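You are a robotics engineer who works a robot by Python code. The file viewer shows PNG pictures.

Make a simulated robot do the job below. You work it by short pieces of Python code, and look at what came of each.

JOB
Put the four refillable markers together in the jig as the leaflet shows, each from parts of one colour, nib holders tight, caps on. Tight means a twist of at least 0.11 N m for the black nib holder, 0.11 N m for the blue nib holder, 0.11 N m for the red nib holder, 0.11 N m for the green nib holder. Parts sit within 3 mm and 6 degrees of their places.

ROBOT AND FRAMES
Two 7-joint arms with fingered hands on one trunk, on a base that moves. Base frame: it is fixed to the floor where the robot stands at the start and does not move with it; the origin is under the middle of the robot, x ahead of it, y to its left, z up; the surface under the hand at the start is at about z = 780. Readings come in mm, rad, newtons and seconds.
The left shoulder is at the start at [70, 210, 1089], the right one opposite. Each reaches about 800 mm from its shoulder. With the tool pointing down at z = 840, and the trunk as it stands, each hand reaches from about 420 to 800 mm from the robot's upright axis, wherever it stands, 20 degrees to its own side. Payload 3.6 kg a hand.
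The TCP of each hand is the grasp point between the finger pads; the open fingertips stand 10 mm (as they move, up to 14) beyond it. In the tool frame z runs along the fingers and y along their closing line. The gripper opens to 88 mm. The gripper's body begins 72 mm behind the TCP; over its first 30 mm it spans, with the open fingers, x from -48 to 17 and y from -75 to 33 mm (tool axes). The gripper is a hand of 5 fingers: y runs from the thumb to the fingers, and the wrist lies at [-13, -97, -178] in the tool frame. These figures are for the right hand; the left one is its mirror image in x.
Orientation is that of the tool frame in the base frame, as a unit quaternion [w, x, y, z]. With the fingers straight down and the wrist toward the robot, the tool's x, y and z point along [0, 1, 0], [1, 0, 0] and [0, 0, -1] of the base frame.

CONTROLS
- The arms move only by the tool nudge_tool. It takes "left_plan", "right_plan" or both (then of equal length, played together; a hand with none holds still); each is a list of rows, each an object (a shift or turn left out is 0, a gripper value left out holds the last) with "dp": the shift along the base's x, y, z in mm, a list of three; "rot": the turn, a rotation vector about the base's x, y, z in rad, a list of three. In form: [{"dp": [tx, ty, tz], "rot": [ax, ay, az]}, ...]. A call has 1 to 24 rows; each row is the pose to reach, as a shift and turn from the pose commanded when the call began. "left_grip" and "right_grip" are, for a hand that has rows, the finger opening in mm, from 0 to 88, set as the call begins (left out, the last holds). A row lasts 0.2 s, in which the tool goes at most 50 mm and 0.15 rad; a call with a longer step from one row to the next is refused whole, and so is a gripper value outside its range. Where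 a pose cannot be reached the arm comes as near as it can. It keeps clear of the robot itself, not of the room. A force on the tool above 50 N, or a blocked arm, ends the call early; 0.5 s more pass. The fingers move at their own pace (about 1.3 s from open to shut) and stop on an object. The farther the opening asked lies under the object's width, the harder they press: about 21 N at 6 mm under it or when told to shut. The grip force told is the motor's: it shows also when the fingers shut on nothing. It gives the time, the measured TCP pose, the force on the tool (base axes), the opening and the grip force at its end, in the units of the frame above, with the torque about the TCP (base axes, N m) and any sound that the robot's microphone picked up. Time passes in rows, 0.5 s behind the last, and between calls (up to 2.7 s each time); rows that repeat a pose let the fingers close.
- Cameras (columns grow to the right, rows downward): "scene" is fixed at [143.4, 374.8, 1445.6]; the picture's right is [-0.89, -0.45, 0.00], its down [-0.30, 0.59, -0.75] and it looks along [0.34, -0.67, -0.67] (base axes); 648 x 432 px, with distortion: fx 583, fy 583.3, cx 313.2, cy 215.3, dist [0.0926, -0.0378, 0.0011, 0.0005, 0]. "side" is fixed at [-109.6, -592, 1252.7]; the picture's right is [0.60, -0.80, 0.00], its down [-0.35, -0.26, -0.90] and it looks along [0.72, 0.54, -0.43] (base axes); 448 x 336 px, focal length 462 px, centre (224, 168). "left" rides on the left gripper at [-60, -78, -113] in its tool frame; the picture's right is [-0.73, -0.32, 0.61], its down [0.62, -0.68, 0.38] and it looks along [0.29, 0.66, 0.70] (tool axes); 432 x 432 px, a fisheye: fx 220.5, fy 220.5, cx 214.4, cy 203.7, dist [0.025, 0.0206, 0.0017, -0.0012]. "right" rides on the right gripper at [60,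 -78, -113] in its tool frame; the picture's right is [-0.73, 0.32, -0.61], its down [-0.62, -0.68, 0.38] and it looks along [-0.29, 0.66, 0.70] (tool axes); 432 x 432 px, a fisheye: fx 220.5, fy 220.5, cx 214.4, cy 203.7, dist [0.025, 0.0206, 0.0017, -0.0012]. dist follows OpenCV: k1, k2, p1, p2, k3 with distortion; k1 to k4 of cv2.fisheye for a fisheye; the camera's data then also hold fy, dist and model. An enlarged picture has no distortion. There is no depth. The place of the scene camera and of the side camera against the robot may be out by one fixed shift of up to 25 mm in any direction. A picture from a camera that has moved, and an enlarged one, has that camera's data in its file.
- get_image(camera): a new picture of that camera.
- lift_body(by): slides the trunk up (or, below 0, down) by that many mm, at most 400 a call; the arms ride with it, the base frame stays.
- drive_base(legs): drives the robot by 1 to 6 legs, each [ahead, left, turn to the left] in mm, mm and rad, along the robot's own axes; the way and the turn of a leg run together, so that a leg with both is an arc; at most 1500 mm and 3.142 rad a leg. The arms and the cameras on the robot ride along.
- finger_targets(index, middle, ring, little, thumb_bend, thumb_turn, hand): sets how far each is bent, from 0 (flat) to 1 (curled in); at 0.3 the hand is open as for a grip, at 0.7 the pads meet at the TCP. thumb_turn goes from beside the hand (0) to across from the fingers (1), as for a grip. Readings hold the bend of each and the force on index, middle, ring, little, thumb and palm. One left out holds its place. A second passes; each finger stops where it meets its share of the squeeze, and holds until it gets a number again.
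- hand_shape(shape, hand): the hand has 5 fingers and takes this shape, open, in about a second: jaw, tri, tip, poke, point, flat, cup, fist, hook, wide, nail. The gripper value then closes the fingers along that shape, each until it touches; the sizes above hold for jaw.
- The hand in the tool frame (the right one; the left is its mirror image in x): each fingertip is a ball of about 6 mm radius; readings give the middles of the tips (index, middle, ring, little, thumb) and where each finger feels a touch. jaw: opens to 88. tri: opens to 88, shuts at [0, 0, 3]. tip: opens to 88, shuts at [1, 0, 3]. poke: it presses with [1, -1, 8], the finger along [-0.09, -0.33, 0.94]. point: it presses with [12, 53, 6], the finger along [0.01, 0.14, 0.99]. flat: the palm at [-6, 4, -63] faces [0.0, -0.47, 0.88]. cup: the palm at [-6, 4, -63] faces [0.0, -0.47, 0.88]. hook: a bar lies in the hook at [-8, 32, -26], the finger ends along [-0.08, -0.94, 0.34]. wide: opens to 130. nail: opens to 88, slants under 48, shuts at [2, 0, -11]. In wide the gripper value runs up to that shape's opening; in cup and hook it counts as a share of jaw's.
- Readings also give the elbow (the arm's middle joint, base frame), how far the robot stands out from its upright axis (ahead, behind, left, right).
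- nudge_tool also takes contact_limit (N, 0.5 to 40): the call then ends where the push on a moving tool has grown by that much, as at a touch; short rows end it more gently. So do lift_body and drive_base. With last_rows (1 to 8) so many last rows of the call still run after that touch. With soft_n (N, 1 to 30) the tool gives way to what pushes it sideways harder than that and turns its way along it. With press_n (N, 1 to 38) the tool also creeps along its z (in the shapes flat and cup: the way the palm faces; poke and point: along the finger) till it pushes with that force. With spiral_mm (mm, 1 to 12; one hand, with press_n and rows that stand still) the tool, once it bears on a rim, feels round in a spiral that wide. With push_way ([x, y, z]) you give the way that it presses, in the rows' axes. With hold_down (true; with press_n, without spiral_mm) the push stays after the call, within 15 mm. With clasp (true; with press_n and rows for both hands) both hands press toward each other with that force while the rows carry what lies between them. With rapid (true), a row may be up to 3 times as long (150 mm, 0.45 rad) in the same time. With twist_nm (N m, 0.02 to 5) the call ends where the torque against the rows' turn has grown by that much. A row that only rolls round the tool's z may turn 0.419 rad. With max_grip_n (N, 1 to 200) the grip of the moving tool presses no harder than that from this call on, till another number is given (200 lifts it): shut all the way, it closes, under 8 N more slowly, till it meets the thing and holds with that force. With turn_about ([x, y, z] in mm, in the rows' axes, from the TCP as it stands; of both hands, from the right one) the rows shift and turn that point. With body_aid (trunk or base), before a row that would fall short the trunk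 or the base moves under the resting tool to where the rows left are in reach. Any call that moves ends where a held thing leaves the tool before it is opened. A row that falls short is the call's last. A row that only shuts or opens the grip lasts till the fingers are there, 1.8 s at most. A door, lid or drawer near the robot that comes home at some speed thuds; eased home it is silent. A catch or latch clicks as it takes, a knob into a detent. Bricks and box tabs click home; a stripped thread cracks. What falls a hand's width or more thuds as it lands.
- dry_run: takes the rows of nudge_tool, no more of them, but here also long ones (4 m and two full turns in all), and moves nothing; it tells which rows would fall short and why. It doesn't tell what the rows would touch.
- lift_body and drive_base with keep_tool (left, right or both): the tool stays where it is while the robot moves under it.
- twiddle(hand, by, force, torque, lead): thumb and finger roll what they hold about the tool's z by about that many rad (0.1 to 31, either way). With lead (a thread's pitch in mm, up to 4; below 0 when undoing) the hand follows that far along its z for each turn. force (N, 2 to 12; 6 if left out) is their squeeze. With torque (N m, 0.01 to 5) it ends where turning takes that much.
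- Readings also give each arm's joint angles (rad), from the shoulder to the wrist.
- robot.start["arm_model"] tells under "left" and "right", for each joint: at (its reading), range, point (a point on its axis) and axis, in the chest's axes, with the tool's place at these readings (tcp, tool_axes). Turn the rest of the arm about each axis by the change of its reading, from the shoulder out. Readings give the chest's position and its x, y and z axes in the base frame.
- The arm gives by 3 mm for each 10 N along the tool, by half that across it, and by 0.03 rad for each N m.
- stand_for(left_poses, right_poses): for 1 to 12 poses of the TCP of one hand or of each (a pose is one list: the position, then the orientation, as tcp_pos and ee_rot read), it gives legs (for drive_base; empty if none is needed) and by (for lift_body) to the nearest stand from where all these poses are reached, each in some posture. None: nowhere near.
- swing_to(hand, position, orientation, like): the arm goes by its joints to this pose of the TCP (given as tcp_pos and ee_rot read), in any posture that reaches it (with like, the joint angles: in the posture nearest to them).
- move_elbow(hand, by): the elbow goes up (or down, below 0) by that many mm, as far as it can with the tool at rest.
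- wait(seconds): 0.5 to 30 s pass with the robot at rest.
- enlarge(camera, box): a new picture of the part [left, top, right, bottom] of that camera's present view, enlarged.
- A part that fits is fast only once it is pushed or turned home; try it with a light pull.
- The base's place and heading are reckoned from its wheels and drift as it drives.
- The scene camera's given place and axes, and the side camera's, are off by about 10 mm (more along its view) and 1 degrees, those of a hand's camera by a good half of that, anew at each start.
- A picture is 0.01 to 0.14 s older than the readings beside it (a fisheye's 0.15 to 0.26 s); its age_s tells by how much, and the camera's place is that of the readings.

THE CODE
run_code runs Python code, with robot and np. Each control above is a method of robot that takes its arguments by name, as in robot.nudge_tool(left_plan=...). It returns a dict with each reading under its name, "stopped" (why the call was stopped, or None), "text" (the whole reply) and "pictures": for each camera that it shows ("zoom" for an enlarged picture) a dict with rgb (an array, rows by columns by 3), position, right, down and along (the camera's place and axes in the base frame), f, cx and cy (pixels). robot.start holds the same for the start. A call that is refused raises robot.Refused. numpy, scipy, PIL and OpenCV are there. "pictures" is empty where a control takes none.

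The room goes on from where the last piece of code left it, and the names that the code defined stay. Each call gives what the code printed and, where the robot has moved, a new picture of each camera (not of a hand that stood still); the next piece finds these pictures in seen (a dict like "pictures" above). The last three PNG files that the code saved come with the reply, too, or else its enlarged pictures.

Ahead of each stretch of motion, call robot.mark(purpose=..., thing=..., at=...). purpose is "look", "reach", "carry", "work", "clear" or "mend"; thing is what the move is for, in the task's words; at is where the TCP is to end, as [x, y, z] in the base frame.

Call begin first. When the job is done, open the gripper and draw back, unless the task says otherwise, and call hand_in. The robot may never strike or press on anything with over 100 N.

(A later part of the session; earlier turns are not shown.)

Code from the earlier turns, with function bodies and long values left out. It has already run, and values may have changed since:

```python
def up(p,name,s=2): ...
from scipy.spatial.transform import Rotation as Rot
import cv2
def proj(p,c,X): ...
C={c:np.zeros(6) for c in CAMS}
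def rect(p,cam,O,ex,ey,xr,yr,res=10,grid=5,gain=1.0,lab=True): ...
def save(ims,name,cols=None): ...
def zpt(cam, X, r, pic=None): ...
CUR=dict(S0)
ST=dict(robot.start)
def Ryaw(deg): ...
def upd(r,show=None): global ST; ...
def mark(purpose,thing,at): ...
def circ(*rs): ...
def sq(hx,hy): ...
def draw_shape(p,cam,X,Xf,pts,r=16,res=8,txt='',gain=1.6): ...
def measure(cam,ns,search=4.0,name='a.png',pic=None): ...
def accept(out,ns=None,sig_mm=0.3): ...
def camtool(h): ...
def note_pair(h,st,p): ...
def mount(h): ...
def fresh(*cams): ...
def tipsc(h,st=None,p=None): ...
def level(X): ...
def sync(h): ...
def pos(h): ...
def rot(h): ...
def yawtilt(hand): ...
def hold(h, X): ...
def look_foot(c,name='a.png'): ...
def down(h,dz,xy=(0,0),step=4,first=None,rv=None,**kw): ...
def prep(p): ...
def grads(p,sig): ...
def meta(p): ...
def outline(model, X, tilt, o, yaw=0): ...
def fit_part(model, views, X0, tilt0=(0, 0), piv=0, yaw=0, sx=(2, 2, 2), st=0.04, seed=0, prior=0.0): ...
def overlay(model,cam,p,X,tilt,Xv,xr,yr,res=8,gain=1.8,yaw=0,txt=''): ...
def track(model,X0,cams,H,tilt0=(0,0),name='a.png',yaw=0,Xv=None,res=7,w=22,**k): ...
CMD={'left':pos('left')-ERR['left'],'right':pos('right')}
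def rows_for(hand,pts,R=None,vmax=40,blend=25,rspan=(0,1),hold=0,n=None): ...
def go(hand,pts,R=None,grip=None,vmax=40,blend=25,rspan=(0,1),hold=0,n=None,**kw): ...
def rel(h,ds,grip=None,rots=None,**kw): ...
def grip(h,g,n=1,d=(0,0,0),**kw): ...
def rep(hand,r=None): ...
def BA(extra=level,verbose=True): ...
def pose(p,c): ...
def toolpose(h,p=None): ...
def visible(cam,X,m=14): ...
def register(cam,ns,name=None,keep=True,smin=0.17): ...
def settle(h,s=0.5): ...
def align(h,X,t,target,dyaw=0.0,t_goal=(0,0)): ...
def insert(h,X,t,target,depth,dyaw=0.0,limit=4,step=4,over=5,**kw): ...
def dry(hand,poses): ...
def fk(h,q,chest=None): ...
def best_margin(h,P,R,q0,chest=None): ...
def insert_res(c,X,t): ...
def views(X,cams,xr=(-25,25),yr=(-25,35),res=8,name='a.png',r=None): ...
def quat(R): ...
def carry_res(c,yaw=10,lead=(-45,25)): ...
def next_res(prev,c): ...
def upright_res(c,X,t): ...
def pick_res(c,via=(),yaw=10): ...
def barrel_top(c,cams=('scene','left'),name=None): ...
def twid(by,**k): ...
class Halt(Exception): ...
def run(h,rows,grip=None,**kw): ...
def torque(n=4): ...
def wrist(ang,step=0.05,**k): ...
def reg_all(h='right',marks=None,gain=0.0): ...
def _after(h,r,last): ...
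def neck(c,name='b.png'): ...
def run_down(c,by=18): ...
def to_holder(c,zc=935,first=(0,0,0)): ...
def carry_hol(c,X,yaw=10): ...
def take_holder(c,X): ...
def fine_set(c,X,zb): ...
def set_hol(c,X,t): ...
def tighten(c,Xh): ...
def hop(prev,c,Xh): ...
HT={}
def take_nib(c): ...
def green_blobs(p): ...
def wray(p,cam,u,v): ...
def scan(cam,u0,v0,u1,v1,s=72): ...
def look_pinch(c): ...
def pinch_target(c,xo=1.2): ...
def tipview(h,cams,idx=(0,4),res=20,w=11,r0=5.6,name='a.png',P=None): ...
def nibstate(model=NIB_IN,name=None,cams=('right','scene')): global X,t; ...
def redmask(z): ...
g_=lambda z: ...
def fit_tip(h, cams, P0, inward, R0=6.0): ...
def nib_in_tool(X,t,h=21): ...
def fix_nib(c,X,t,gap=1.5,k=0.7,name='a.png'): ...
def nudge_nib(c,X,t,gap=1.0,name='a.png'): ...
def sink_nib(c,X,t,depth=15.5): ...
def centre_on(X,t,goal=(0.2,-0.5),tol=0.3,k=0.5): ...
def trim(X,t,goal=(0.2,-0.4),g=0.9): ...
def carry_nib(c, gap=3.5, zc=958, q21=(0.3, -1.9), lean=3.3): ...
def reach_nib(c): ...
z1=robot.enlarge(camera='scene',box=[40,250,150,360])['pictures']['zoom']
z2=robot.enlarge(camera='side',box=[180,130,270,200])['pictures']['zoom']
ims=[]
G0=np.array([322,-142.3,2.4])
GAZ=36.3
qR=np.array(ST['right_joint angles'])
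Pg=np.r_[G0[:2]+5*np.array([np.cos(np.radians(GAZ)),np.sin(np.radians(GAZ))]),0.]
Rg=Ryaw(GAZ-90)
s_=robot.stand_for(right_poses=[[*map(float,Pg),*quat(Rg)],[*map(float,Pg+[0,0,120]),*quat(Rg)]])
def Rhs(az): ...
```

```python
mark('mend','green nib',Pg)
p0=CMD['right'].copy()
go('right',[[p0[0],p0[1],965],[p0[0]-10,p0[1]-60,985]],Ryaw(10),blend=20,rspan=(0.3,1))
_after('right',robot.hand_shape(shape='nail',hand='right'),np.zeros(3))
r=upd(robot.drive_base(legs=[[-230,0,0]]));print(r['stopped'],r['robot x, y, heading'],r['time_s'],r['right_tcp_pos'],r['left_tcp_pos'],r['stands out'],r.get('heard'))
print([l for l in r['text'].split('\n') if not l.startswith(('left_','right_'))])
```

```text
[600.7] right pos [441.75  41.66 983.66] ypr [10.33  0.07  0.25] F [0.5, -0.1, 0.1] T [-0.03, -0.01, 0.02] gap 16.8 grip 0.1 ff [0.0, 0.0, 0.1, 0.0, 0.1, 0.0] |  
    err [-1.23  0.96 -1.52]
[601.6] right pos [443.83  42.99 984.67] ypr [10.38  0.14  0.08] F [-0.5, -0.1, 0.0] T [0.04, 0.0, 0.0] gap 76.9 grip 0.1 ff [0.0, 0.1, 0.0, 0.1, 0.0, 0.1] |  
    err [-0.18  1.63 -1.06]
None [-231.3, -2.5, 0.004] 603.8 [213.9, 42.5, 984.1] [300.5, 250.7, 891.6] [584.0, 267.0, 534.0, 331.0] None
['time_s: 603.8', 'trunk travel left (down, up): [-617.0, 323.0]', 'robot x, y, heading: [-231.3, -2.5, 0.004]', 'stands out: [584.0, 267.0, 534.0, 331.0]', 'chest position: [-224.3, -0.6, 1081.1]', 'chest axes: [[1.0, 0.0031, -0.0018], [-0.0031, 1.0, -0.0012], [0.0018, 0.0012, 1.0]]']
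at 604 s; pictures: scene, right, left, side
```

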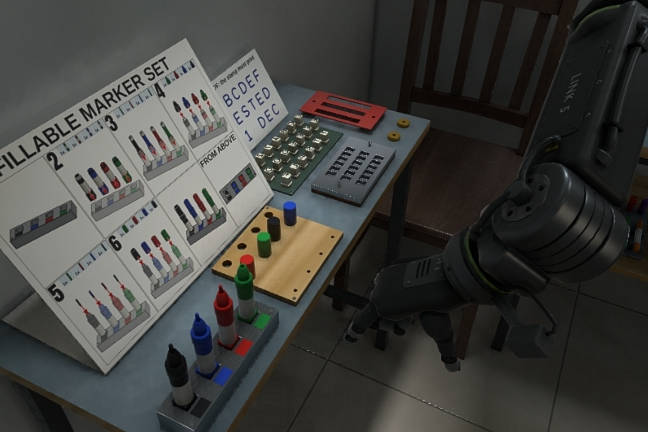

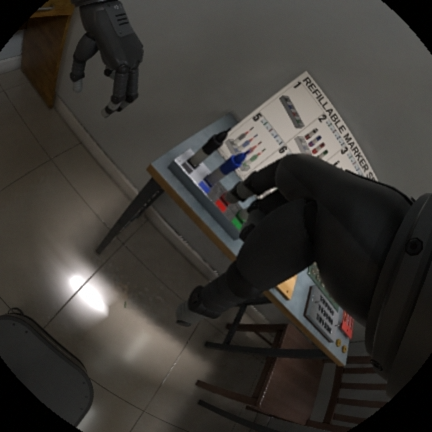

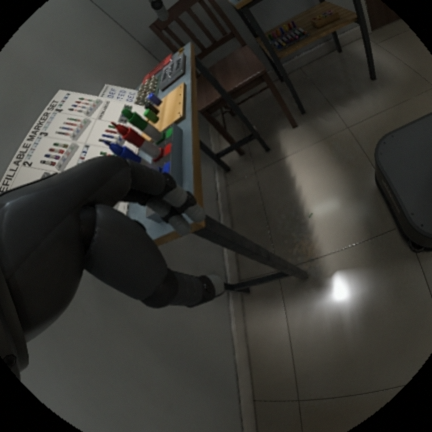

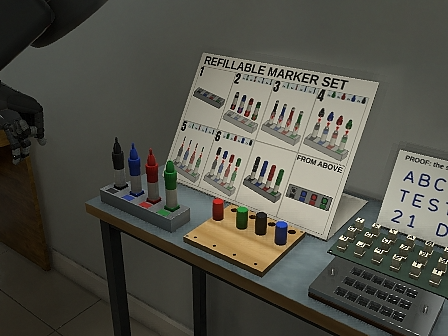

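```python
for by in(-400,-180):
    r=upd(robot.lift_body(by=by));print(r['stopped'],r['time_s'],r['right_tcp_pos'],r['left_tcp_pos'],r['trunk travel left (down, up)'],r['chest position'])
    if r['stopped']: break
settle('right');CMD['right']=(pos('right')+np.array(ST['right_tcp_pos']))/2
def floorview(G,cams=('right','left'),w=30,res=7,name='a.png'):
    ims=[]
    for cam in cams:
        try:
            p=zpt(cam,G,w*1.2);im=rect(p,cam,G,[0,-1,0],[1,0,0],(-w,w),(-w,w),res=res,gain=2.2);cv2.putText(im,cam,(30,12),0,0.45,(0,255,255),1);ims.append(im)
        except Exception as e: print(cam,e)
    save(ims,name)
floorview(G0);print(ST['right_joint angles'],ST['right_fingertips'])
```

```text
None 609.3 [214.4, 40.9, 585.5] [301.8, 251.4, 492.5] [-217.0, 723.0] [-225.2, -2.5, 679.6]
None 612.1 [214.8, 41.6, 404.0] [301.5, 250.5, 312.6] [-37.0, 903.0] [-225.6, -1.9, 503.4]
[2.196, 0.274, -1.897, 2.04, 1.379, -1.175, 1.658] [[-0.5, 49.1, 1.9], [-7.0, -3.3, -41.2], [-21.2, -6.0, -47.5], [-30.4, -6.7, -52.6], [0.7, -50.6, 0.8]]
at 613 s; pictures: scene, right, left, side, a.png
```

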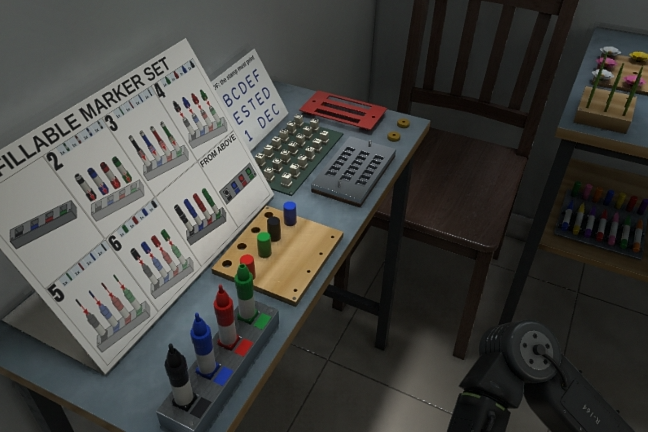

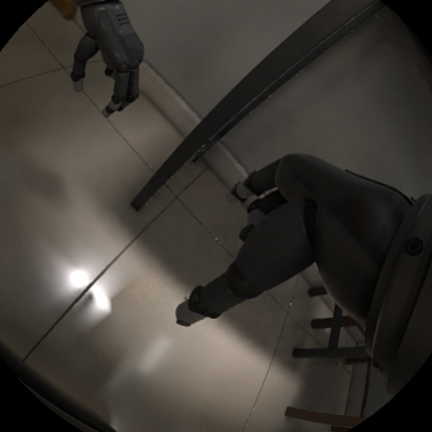

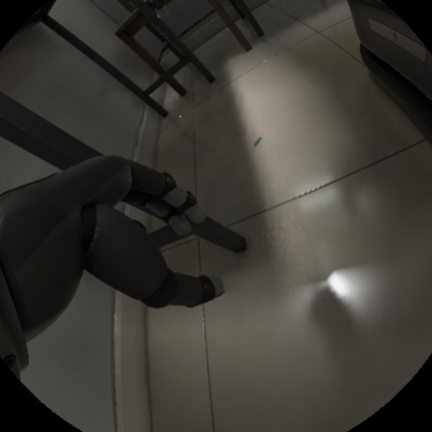

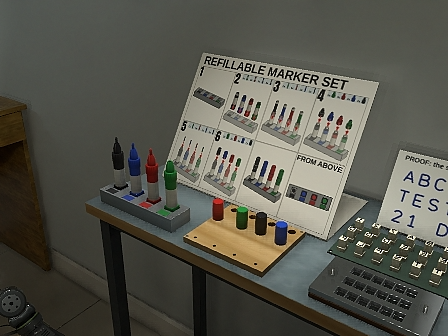

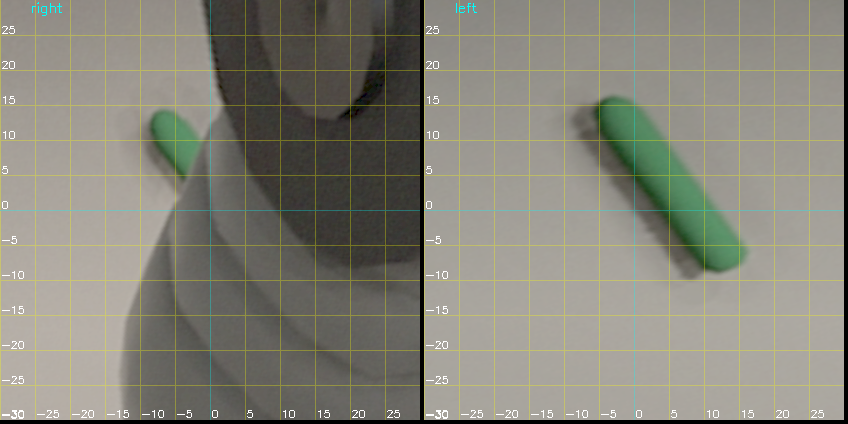

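```python
G0=np.array([325,-145,2.4]);ax=np.array([np.cos(np.radians(GAZ)),np.sin(np.radians(GAZ)),0])
Rg=Ryaw(GAZ-90);Pg=np.r_[(G0+5*ax)[:2],0]-Rg.apply([1.5,0,0])
T=Pg+[0,0,35];p0=CMD['right'].copy()
rows=rows_for('right',[[T[0]-20,T[1]+20,170],T],Rg,vmax=45,blend=90,rspan=(0.05,0.85))
dr=robot.dry_run(right_plan=rows)['text'];print(len(rows),dr[:600])
```

```text
16 every row is in reach
right fingertips at the last pose, as now bent (base frame): [[358.0, -182.0, 33.0], [321.0, -144.0, 75.0], [308.0, -150.0, 82.0], [299.0, -155.0, 87.0], [298.0, -101.0, 34.0]]
at 613 s; pictures: scene, side
```

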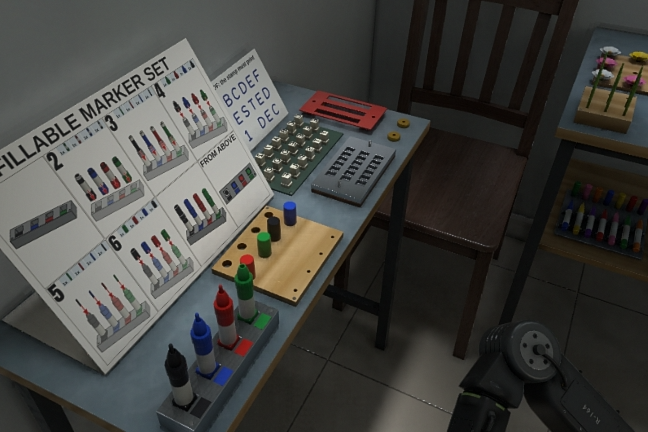

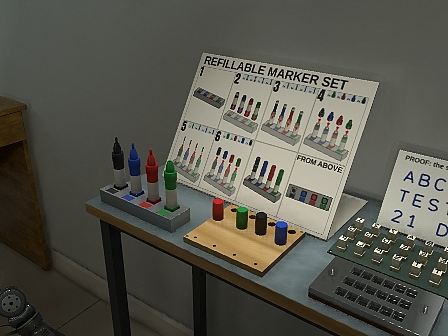

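```python
mark('mend','green nib',Pg)
run('right',rows,grip=16,max_grip_n=8)
settle('right');rep('right');print(ST['right_fingertips'],ST['right_joint angles'],ST['right_tcp_pos'])
floorview(G0,w=35,res=7)
views(pos('right')+[0,0,0],['right','left'],xr=(-35,35),yr=(-40,40),res=7,name='b.png')
```

```text
[616.4] right pos [ 329.37 -144.6    35.3 ] ypr [-53.68   0.27  -0.03] F [0.0, -0.8, 0.0] T [0.05, 0.02, 0.07] gap 17.0 grip 0.1 ff [0.1, 0.0, 0.0, 0.0, 0.0, 0.0] |  
    err [ 0.21 -1.82  0.55]
[616.9] right pos [ 329.34 -144.53   35.34] ypr [-53.8    0.28  -0.05] F [0.2, -0.8, 0.0] T [-0.02, -0.01, -0.01] gap 17.0 grip 0.1 ff [0.1, 0.1, 0.1, 0.0, 0.0, 0.0] |  
[[1.9, 13.9, -10.4], [-7.2, -3.2, -39.7], [-21.2, -6.0, -47.5], [-30.0, -6.6, -52.8], [1.5, -15.1, -11.1]] [1.316, 0.216, -2.206, 1.215, 0.942, -1.234, 2.354] [326.7, -144.8, 35.8]
at 617 s; pictures: scene, right, side, a.png, b.png
```

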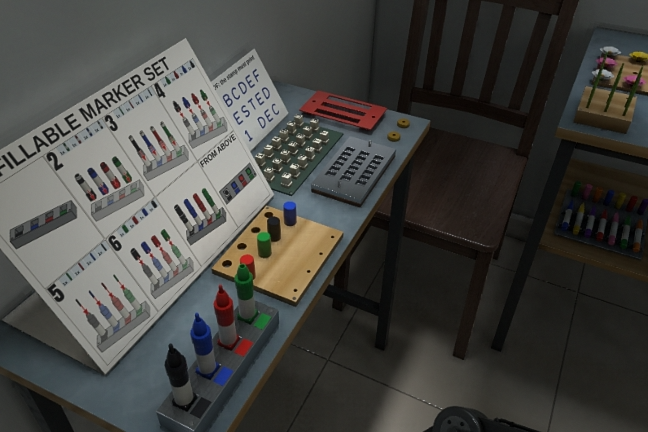

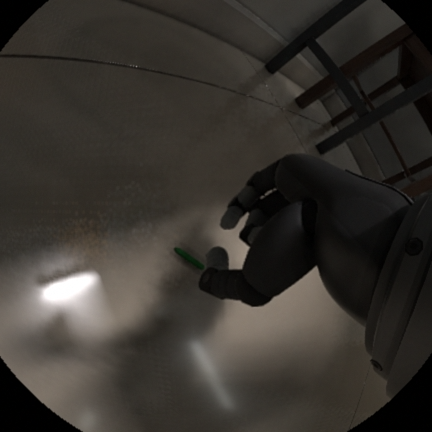

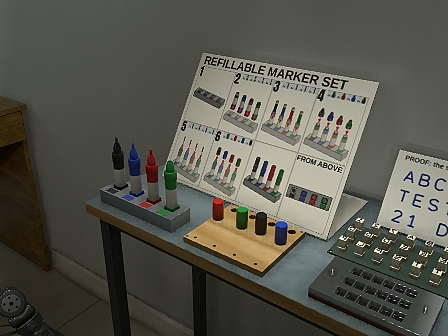

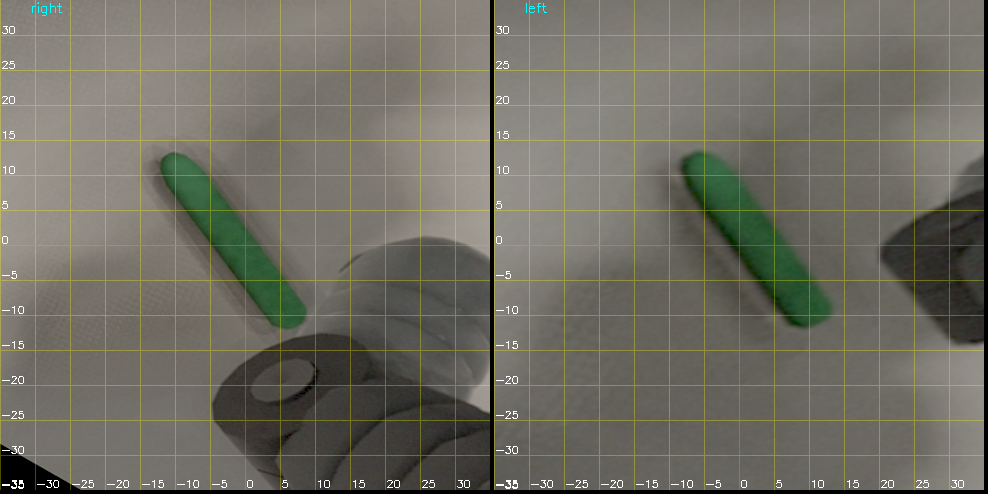

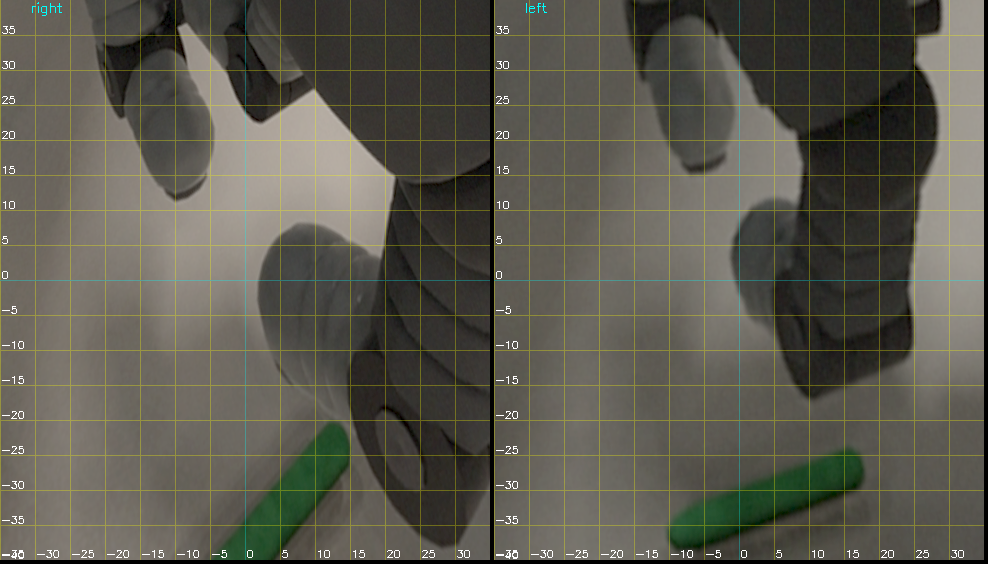

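```python
G0=np.array([326,-142.7,2.4]);GT=np.array([337.8,-134,2.4])
T=np.r_[(GT-10*ax)[:2],2.5]-Rg.apply([1.7,-0.6,0]);d=T-pos('right')+0.4*(pos('right')-CMD['right']);print(T,d)
rel('right',[[d[0]*a,d[1]*a,d[2]*b] for a,b in((.4,.2),(.8,.5),(1,.75),(1,.92),(1,1))],contact_limit=4)
settle('right');rep('right');print(ST['right_fingertips'])
floorview(G0,w=35,res=7)
views(pos('right')+[0,0,0],['right','left'],xr=(-35,35),yr=(-20,40),res=7,name='b.png')
```

```text
[ 328.73 -141.41    2.5 ] [ -0.01   2.48 -32.7 ]
[619.6] right pos [ 329.27 -139.66    2.96] ypr [-53.92   0.26  -0.06] F [0.3, -1.0, -0.1] T [-0.02, 0.01, -0.02] gap 17.0 grip 0.1 ff [0.0, 0.1, 0.0, 0.0, 0.1, 0.0] |  
    err [0.87 0.57 0.94]
[620.1] right pos [ 329.18 -139.56    2.86] ypr [-53.91   0.26  -0.06] F [-0.2, -0.1, -0.1] T [-0.01, -0.02, 0.01] gap 17.0 grip 0.1 ff [0.0, 0.0, 0.1, 0.1, 0.0, 0.0] |  
[[1.9, 13.9, -10.4], [-7.2, -3.2, -39.7], [-21.2, -6.0, -47.5], [-30.0, -6.6, -52.8], [1.5, -15.1, -11.1]]
at 620 s; pictures: scene, right, side, a.png, b.png
```

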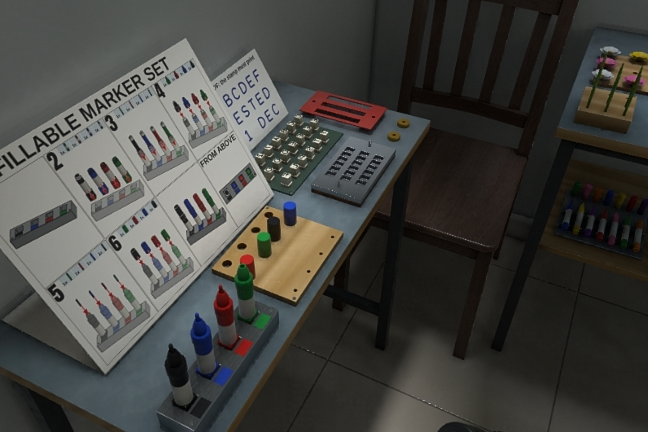

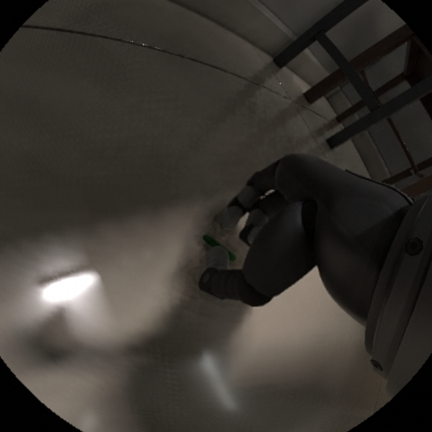

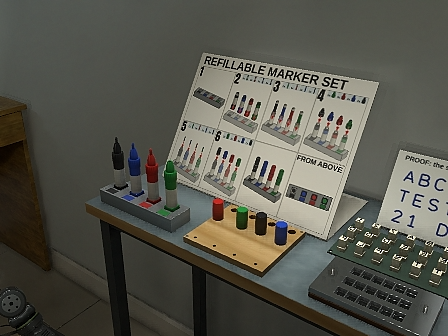

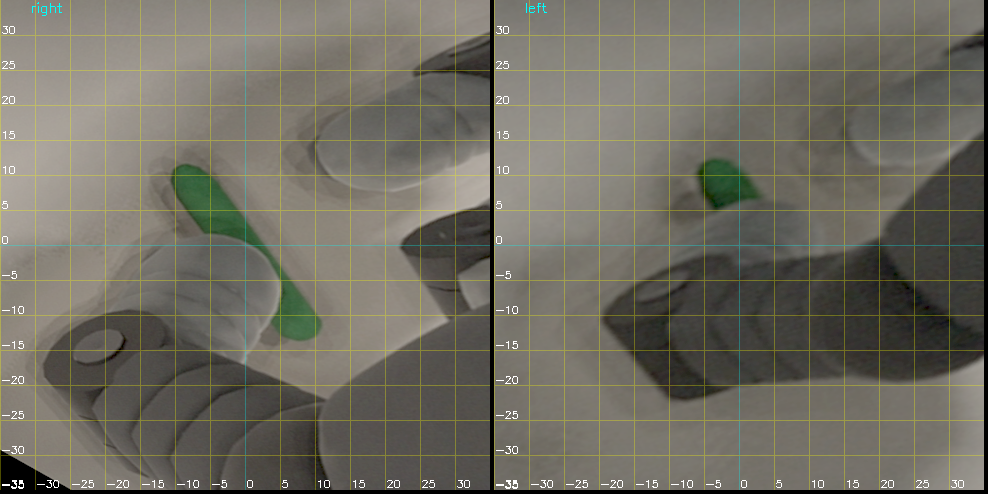

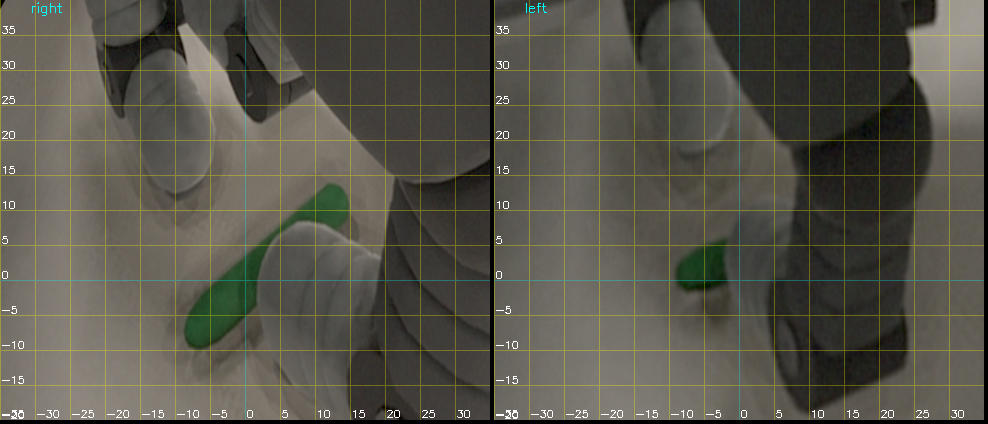

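```python
d=Rg.apply([-1.0,0,0]);d[2]=0
r=rel('right',[d,d,d],press_n=3);print(ST['right_touch'],ST.get('right_mean force'))
r=rel('right',[[0,0,0]],grip=0,press_n=3,max_grip_n=5);print(ST['right_fingertips'],ST['right_touch'])
r=rel('right',[[0,0,8],[0,0,16],[0,0,24]]);print(ST['right_fingertips'],ST['right_touch'])
settle('right');rep('right');print(ST['right_fingertips'],ST['right_touch'])
views(pos('right')+[0,0,8],['right','left'],xr=(-30,30),yr=(-35,25),res=9,name='b.png')
```

```text
[621.1] right pos [ 328.48 -141.48   -0.32] ypr [-53.93   0.24  -0.12] F [0.0, 1.0, -0.3] T [-0.01, -0.04, 0.02] gap 17.0 grip 0.0 ff [0.0, 0.0, 0.0, 0.0, 0.1, 0.0] |  
    err [0. 0. 0.]
[[1.4, -0.6, 3.8], None, None, None, [2.6, -5.3, 3.1]] [0.0, 0.0, -0.01]
[622.5] right pos [ 328.17 -141.79   -0.61] ypr [-53.95   0.23  -0.13] F [0.2, -0.3, 1.2] T [-0.03, 0.01, 0.03] gap 0.4 grip 4.9 ff [0.0, 0.0, 0.0, 0.0, 0.0, 0.0] |  
    err [0. 0. 0.]
[[3.8, 3.6, -10.4], [-6.7, -3.1, -41.4], [-21.2, -6.0, -47.5], [-30.5, -7.1, -53.1], [2.3, -5.9, -11.8]] [[1.4, -0.6, 3.8], None, None, None, [2.6, -5.3, 3.1]]
[623.8] right pos [ 328.1  -141.71   22.49] ypr [-53.93   0.12  -0.13] F [0.4, 0.6, 0.1] T [0.0, 0.01, -0.02] gap 0.4 grip 4.6 ff [0.1, 0.0, 0.1, 0.0, 0.0, 0.0] |  
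    err [ 0.12  0.09 -1.05]
[[3.8, 1.9, -11.1], [-7.2, -2.4, -48.4], [-20.9, -5.0, -54.1], [-30.3, -5.2, -58.3], [2.3, -5.9, -11.8]] [[1.4, -0.6, 3.8], None, None, None, [2.6, -5.3, 3.1]]
[624.3] right pos [ 328.16 -141.79   22.68] ypr [-53.94   0.14  -0.12] F [-0.2, 0.6, -0.4] T [0.0, -0.01, 0.03] gap 0.4 grip 4.7 ff [0.1, 0.0, 0.1, 0.0, 0.0, 0.1] |  
[[3.8, 1.9, -11.1], [-7.2, -2.4, -48.4], [-21.6, -3.7, -53.5], [-30.3, -5.2, -58.3], [2.3, -5.9, -11.8]] [[1.4, -0.6, 3.8], None, None, None, [2.6, -5.3, 3.1]]
at 624 s; pictures: scene, right, side, b.png
```

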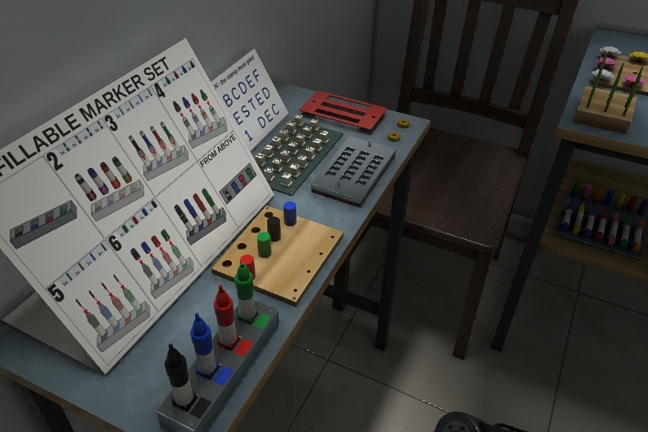

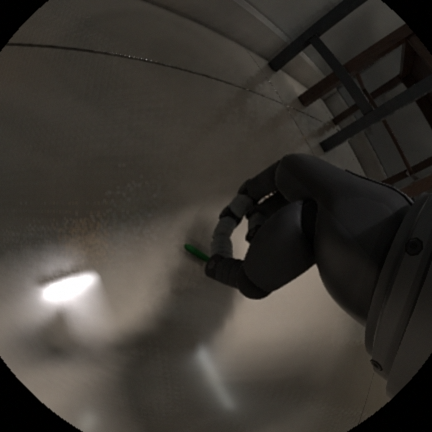

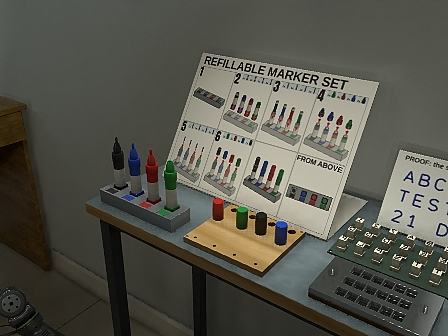

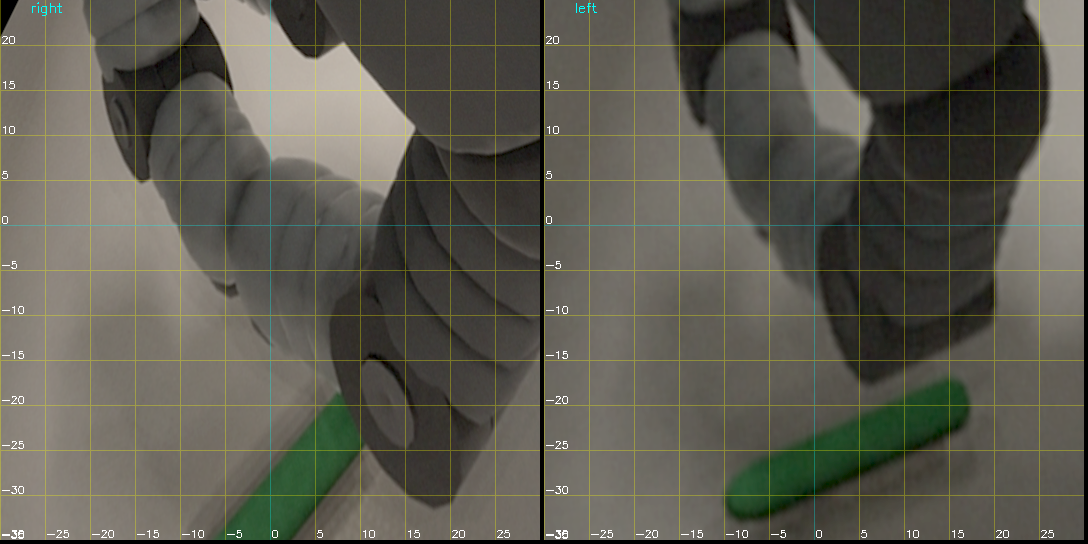

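```python
floorview(G0,w=30,res=7,name='c.png')
ST.pop('right_touch',None)
T=np.r_[(np.array([337.2,-133.2,0])-9.5*ax)[:2],0.]-Rg.apply([2.5,-0.8,0]);d=T-pos('right');print(d)
rel('right',[[0,0,0],d*0.3,d*0.6,d*0.85,d],grip=16)
r=rel('right',[[0,0,-z] for z in np.arange(1.5,12.1,1.5)],contact_limit=2)
settle('right');rep('right');print(ST['right_fingertips'],ST.get('right_touch'),ST['right_mean force'])
floorview(G0,w=35,res=7)
views(pos('right')+[0,0,8],['right','left'],xr=(-30,30),yr=(-25,25),res=9,name='b.png')
```

```text
[ -0.16   0.84 -22.68]
[626.4] right pos [ 326.56 -140.41   -1.55] ypr [-53.81   0.24   0.02] F [0.2, 0.2, -0.6] T [0.02, 0.0, 0.0] gap 15.6 grip 0.0 ff [0.0, 0.0, 0.0, 0.0, 0.1, 0.0] |  
    err [-0.89  1.1  -1.54]
[628.1] right pos [ 327.6  -141.17   -3.91] ypr [-53.9    0.2   -0.07] F [0.3, -0.7, 1.5] T [-0.02, -0.02, -0.02] gap 16.4 grip 0.1 ff [1.1, 0.0, 0.1, 0.1, 0.0, 0.0] | stopped in row 6 (right hand): the force on the tool changed by as much as was asked 
    err [0.18 0.02 0.  ]
[628.6] right pos [ 327.58 -141.06   -3.91] ypr [-53.9    0.21  -0.06] F [-0.1, -1.0, 0.8] T [-0.02, 0.0, -0.02] gap 16.4 grip 0.2 ff [1.1, 0.1, 0.1, 0.0, 0.1, 0.1] |  
[[2.5, 13.4, -11.1], [-7.5, -2.9, -40.0], [-21.1, -6.4, -46.1], [-30.7, -6.8, -52.3], [1.8, -15.5, -11.7]] [[5.3, 11.0, -3.9], None, None, None, None] [-0.34, -0.74, 1.26]
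at 629 s; pictures: scene, right, side, c.png, a.png, b.png
```

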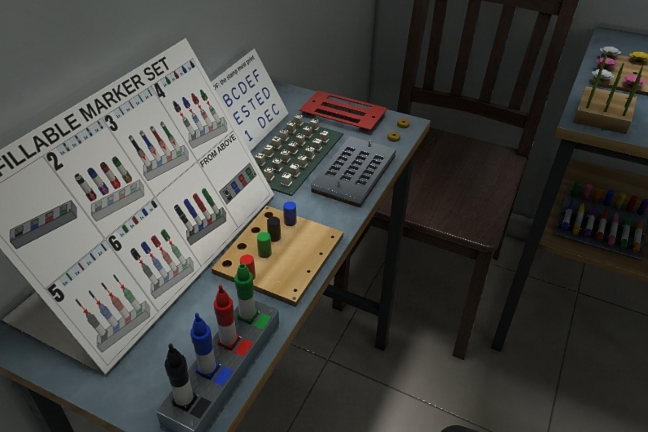

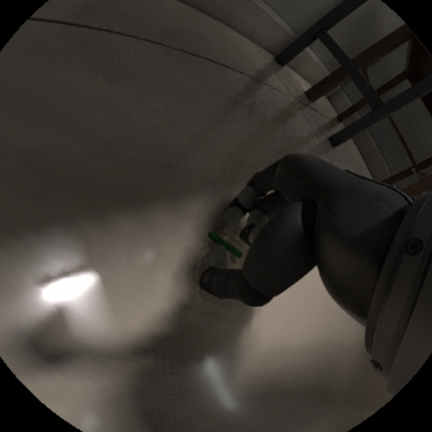

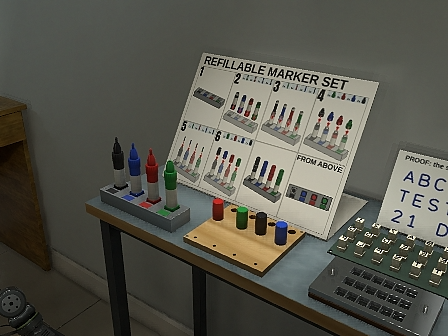

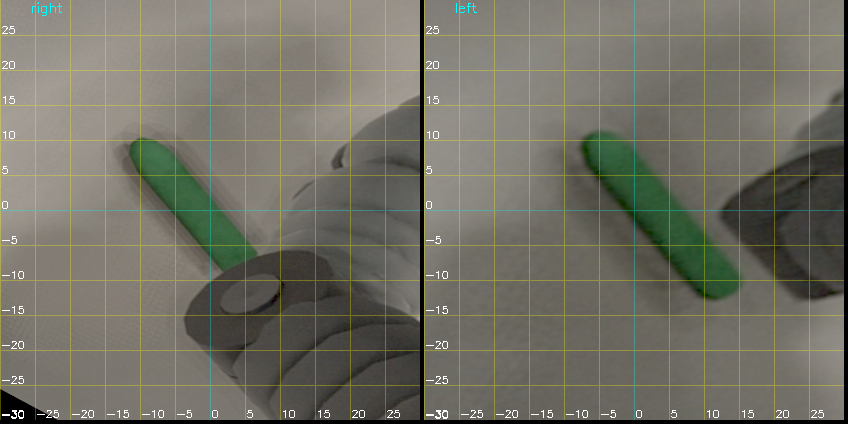

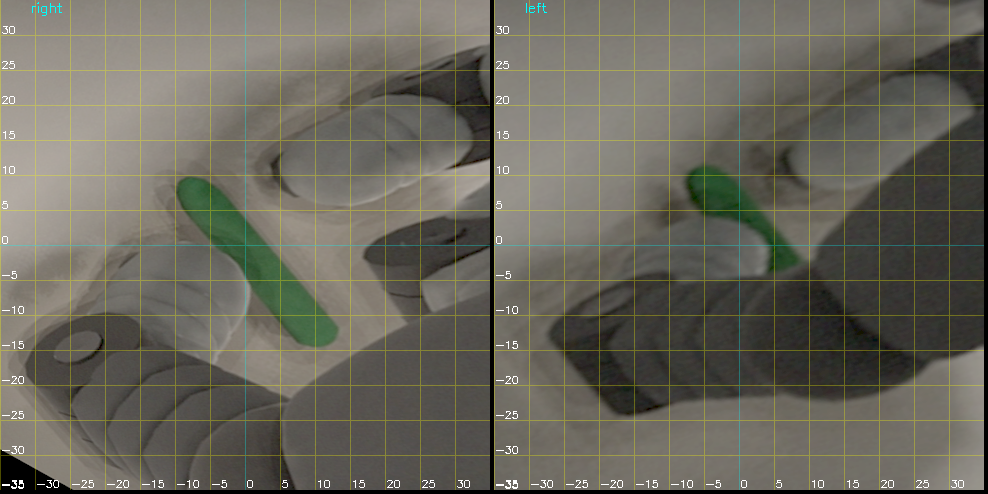

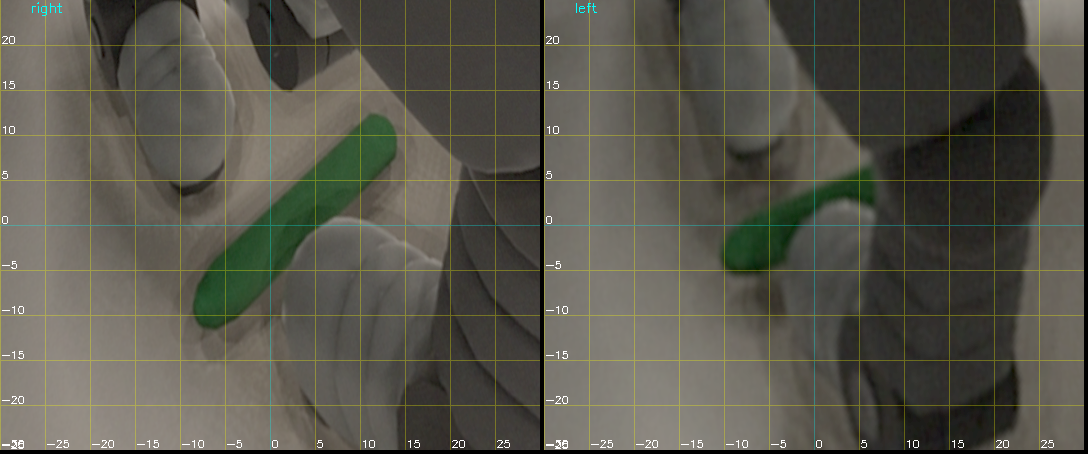

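```python
d=rot('right').apply([-1.5,0,0]);d[2]=0;rv=np.array([0,0,0.085])
r=rel('right',[d*.5,d,d,d,d],rots=[rv*.5,rv,rv,rv,rv],press_n=3);print(ST.get('right_touch'),ST.get('right_mean force'))
r=rel('right',[[0,0,0]]*8,grip=0,press_n=3,max_grip_n=5);print(ST['right_fingertips'],ST.get('right_touch'),ST.get('right_mean force'))
views(pos('right')+[0,0,8],['right','left'],xr=(-25,25),yr=(-20,20),res=11,name='a.png')
```

```text
[629.8] right pos [ 327.11 -141.68   -3.95] ypr [-48.88   0.02  -0.34] F [2.2, 1.0, 2.4] T [-0.04, 0.01, 0.02] gap 16.2 grip 0.1 ff [2.7, 0.0, 0.0, 0.0, 0.1, 0.0] |  
    err [0. 0. 0.]
[[5.1, 11.0, -4.5], None, None, None, None] [0.59, -0.14, 2.29]
[632.0] right pos [ 327.14 -141.64   -4.19] ypr [-48.91   0.04  -0.32] F [0.2, 0.0, 2.4] T [-0.01, 0.0, -0.04] gap 1.1 grip 5.2 ff [6.1, 0.0, 0.0, 0.1, 3.5, 0.1] |  
    err [0. 0. 0.]
[[3.5, 5.3, -10.7], [-7.2, -3.1, -46.6], [-21.0, -5.5, -52.2], [-30.1, -7.1, -57.1], [1.8, -8.6, -12.0]] [[4.1, 2.5, -7.0], None, None, None, [1.1, -3.0, -8.1]] [0.87, -1.08, 3.04]
at 632 s; pictures: scene, right, side, a.png
```

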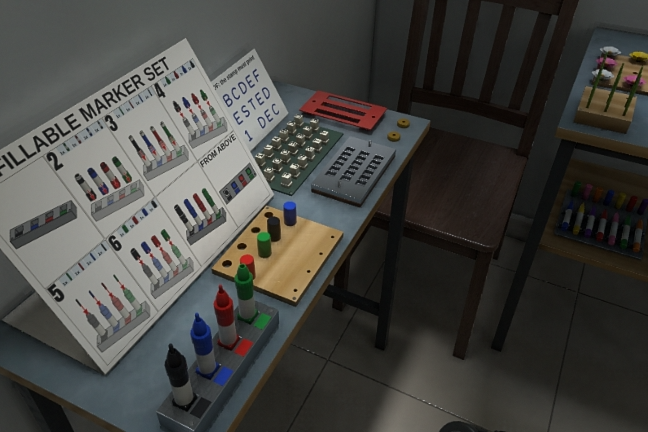

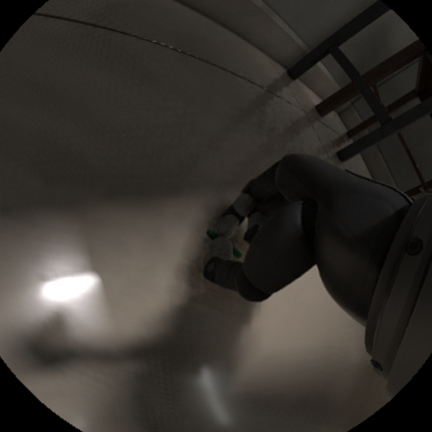

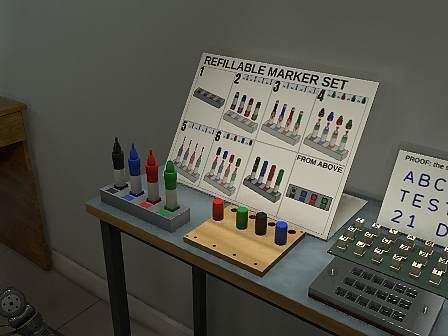

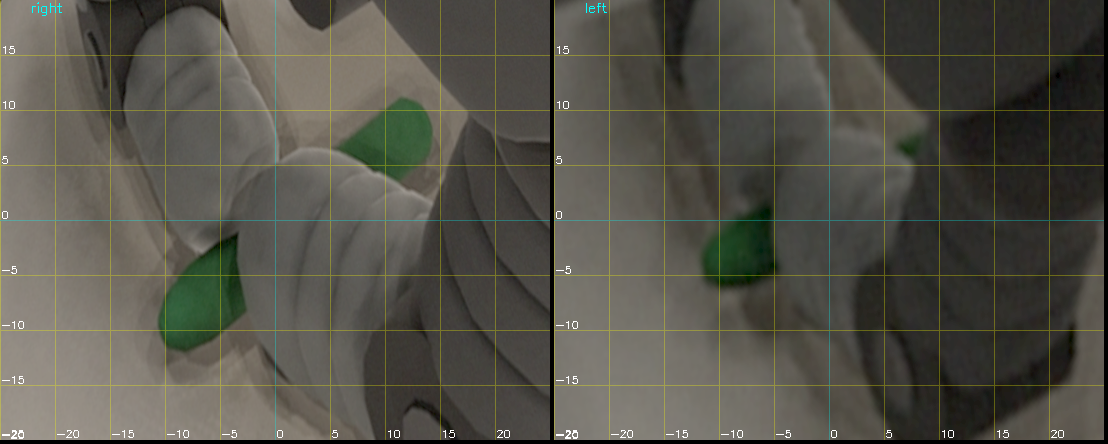

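```python
r=rel('right',[[0,0,2],[0,0,6],[0,0,14],[0,0,22]]);print(ST['right_fingertips'],ST.get('right_touch'))
settle('right');rep('right');print(ST['right_fingertips'],ST.get('right_touch'))
views(pos('right')+[0,0,8],['right','left'],xr=(-25,25),yr=(-30,20),res=11,name='a.png')
```

```text
[633.3] right pos [ 327.41 -140.     16.68] ypr [-48.9    0.15  -0.25] F [0.3, -0.7, -0.2] T [-0.04, -0.02, 0.01] gap 0.5 grip 5.1 ff [3.3, 0.1, 0.0, 0.1, 3.2, 0.0] |  
    err [-0.56  1.12 -0.72]
[[2.9, 4.4, -10.0], [-7.2, -3.1, -46.6], [-20.7, -4.9, -52.8], [-30.7, -6.6, -57.9], [1.8, -8.6, -12.0]] [[1.1, 0.9, -6.9], None, None, None, [1.5, -2.7, -8.8]]
[633.8] right pos [ 327.19 -140.09   16.46] ypr [-48.92   0.19  -0.24] F [0.3, -0.1, -0.6] T [0.02, 0.01, 0.02] gap 0.5 grip 5.4 ff [3.2, 0.0, 0.1, 0.0, 3.1, 0.1] |  
[[2.9, 4.4, -10.0], [-7.2, -3.1, -46.6], [-20.7, -4.9, -52.8], [-30.7, -6.6, -57.9], [1.8, -8.6, -12.0]] [[2.8, 0.6, -7.3], None, None, None, [1.0, -2.6, -7.6]]
at 634 s; pictures: scene, right, side, a.png
```

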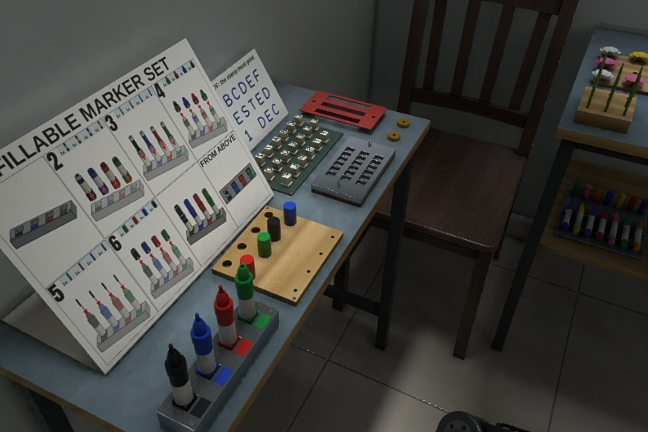

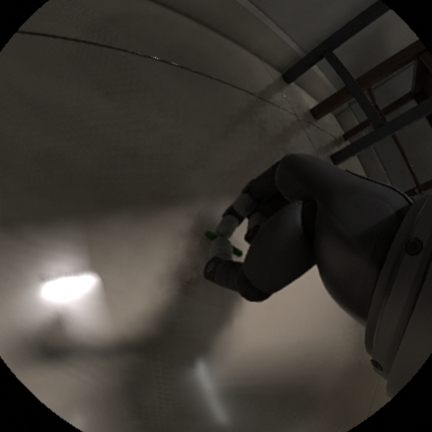

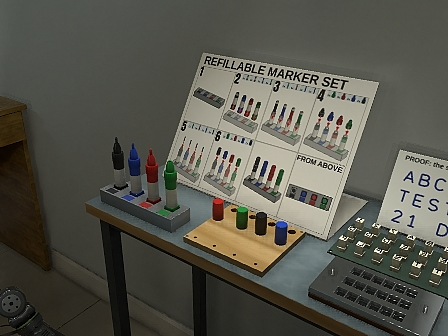

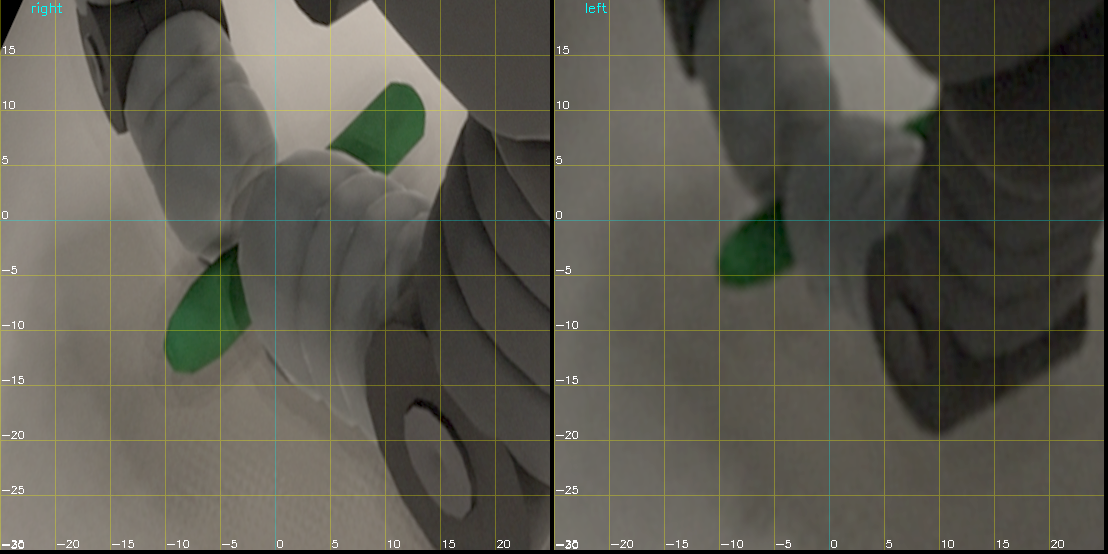

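```python
Xc=rot('right').apply([-3,-1,-6])+pos('right');uv=proj(CUR['right'],C['right'],Xc)[0]
BOXG=[int(uv[0]-30),int(uv[1]-30),int(uv[0]+30),int(uv[1]+30)]
def gmask(z):
    a=cv2.GaussianBlur(z['rgb'].astype(float),(0,0),1.2);return np.clip((a[...,1]/(a[...,0]+a[...,2]+4)*2-1.25)/0.4,0,1)
def gcheck(ref=None,name='a.png'):
    z=robot.enlarge(camera='right',box=BOXG)['pictures']['zoom'];m=gmask(z)
    n,lab,st,cen=cv2.connectedComponentsWithStats((m>0.5).astype(np.uint8))
    print([(int(st[i,4]),cen[i].round(1).tolist()) for i in range(1,n) if st[i,4]>150],ST['right_finger forces'],ST.get('right_touch'))
    if ref is not None:
        mr=gmask(ref);save([g_(ref),g_(z),np.dstack([mr*255,m*255,m*255]).astype(np.uint8)],name)
    return z
zg0=gcheck()
settle('right',3.0)
zg1=gcheck(zg0)
```

```text
[(3590, [130.5, 144.8]), (3694, [312.5, 259.4])] [3.2, 0.0, 0.1, 0.0, 3.1, 0.1] [[2.8, 0.6, -7.3], None, None, None, [1.0, -2.6, -7.6]]
[(3587, [130.5, 144.9]), (3694, [312.5, 259.4])] [3.1, 0.0, 0.0, 0.0, 3.2, 0.1] [[2.2, 1.2, -7.2], None, None, None, [1.1, -2.9, -7.9]]
at 637 s; pictures: scene, side, a.png
```

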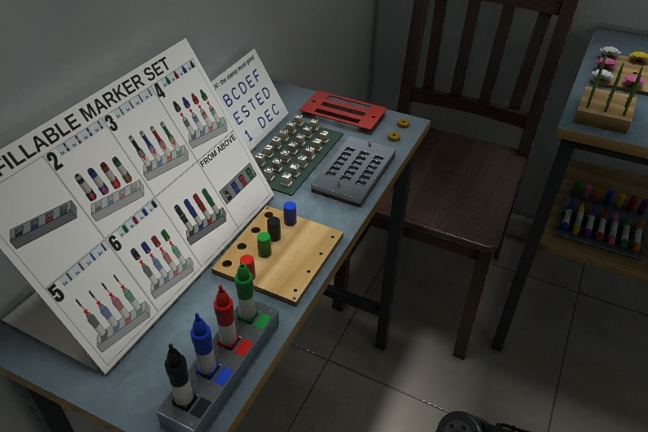

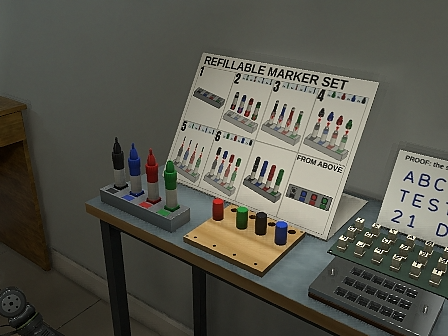

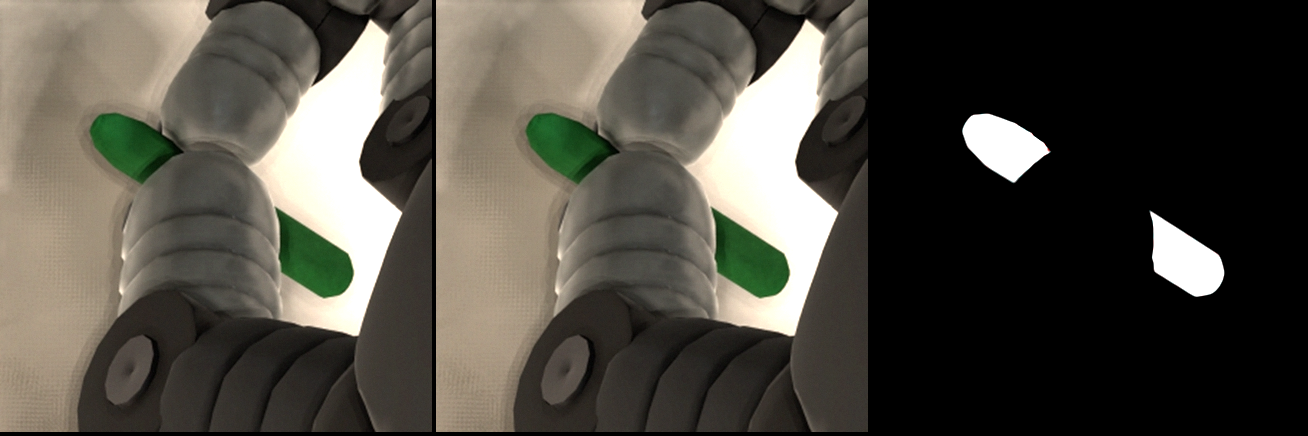

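```python
Rh=Rhs(105);T=np.array([222,-100,415.])
p0=CMD['right'].copy()
rows=rows_for('right',[[p0[0]-5,p0[1],150],T],Rh,vmax=40,blend=100,rspan=(0.12,0.97))
print(len(rows),np.linalg.norm(rows[-1]['rot']));print(robot.dry_run(right_plan=rows)['text'][:700])
q=np.array(ST['right_joint angles'])
for i in range(0,len(rows),3):
    m,q=best_margin('right',p0+rows[i]['dp'],Rot.from_rotvec(rows[i]['rot'])*rot('right'),q);print(i,round(m,2),q.round(2),fk('right',q)[2][3].round(0))
```

```text
24 1.8590591344079286
every row is in reach
right fingertips at the last pose, as now bent (base frame): [[228.0, -108.0, 416.0], [230.0, -146.0, 406.0], [230.0, -152.0, 392.0], [230.0, -157.0, 382.0], [216.0, -113.0, 415.0]]
0 0.27 [ 1.33  0.18 -2.29  1.2   0.95 -1.14  2.34] [ 134. -244.  410.]
3 -9 [ 1.33  0.18 -2.29  1.2   0.95 -1.14  2.34] [ 134. -244.  410.]
6 0.31 [ 1.53  0.39 -2.26  1.57  0.88 -1.11  2.39] [ 133. -305.  471.]
9 0.51 [ 1.54  0.75 -2.06  1.87  0.7  -0.91  2.29] [  82. -400.  480.]
12 0.48 [ 1.61  1.03 -2.03  2.03  0.71 -0.47  2.18] [  23. -458.  495.]
15 0.38 [ 1.76  1.14 -2.18  2.06  0.29  0.01  2.62] [  -9. -478.  513.]
18 0.47 [ 1.52  1.22 -1.89  2.04  0.34  0.28  2.53] [ -28. -488.  486.]
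21 0.49 [ 1.41  1.22 -1.76  2.03  0.43  0.43  2.46] [ -29. -487.  475.]
at 637 s; pictures: scene, side
```

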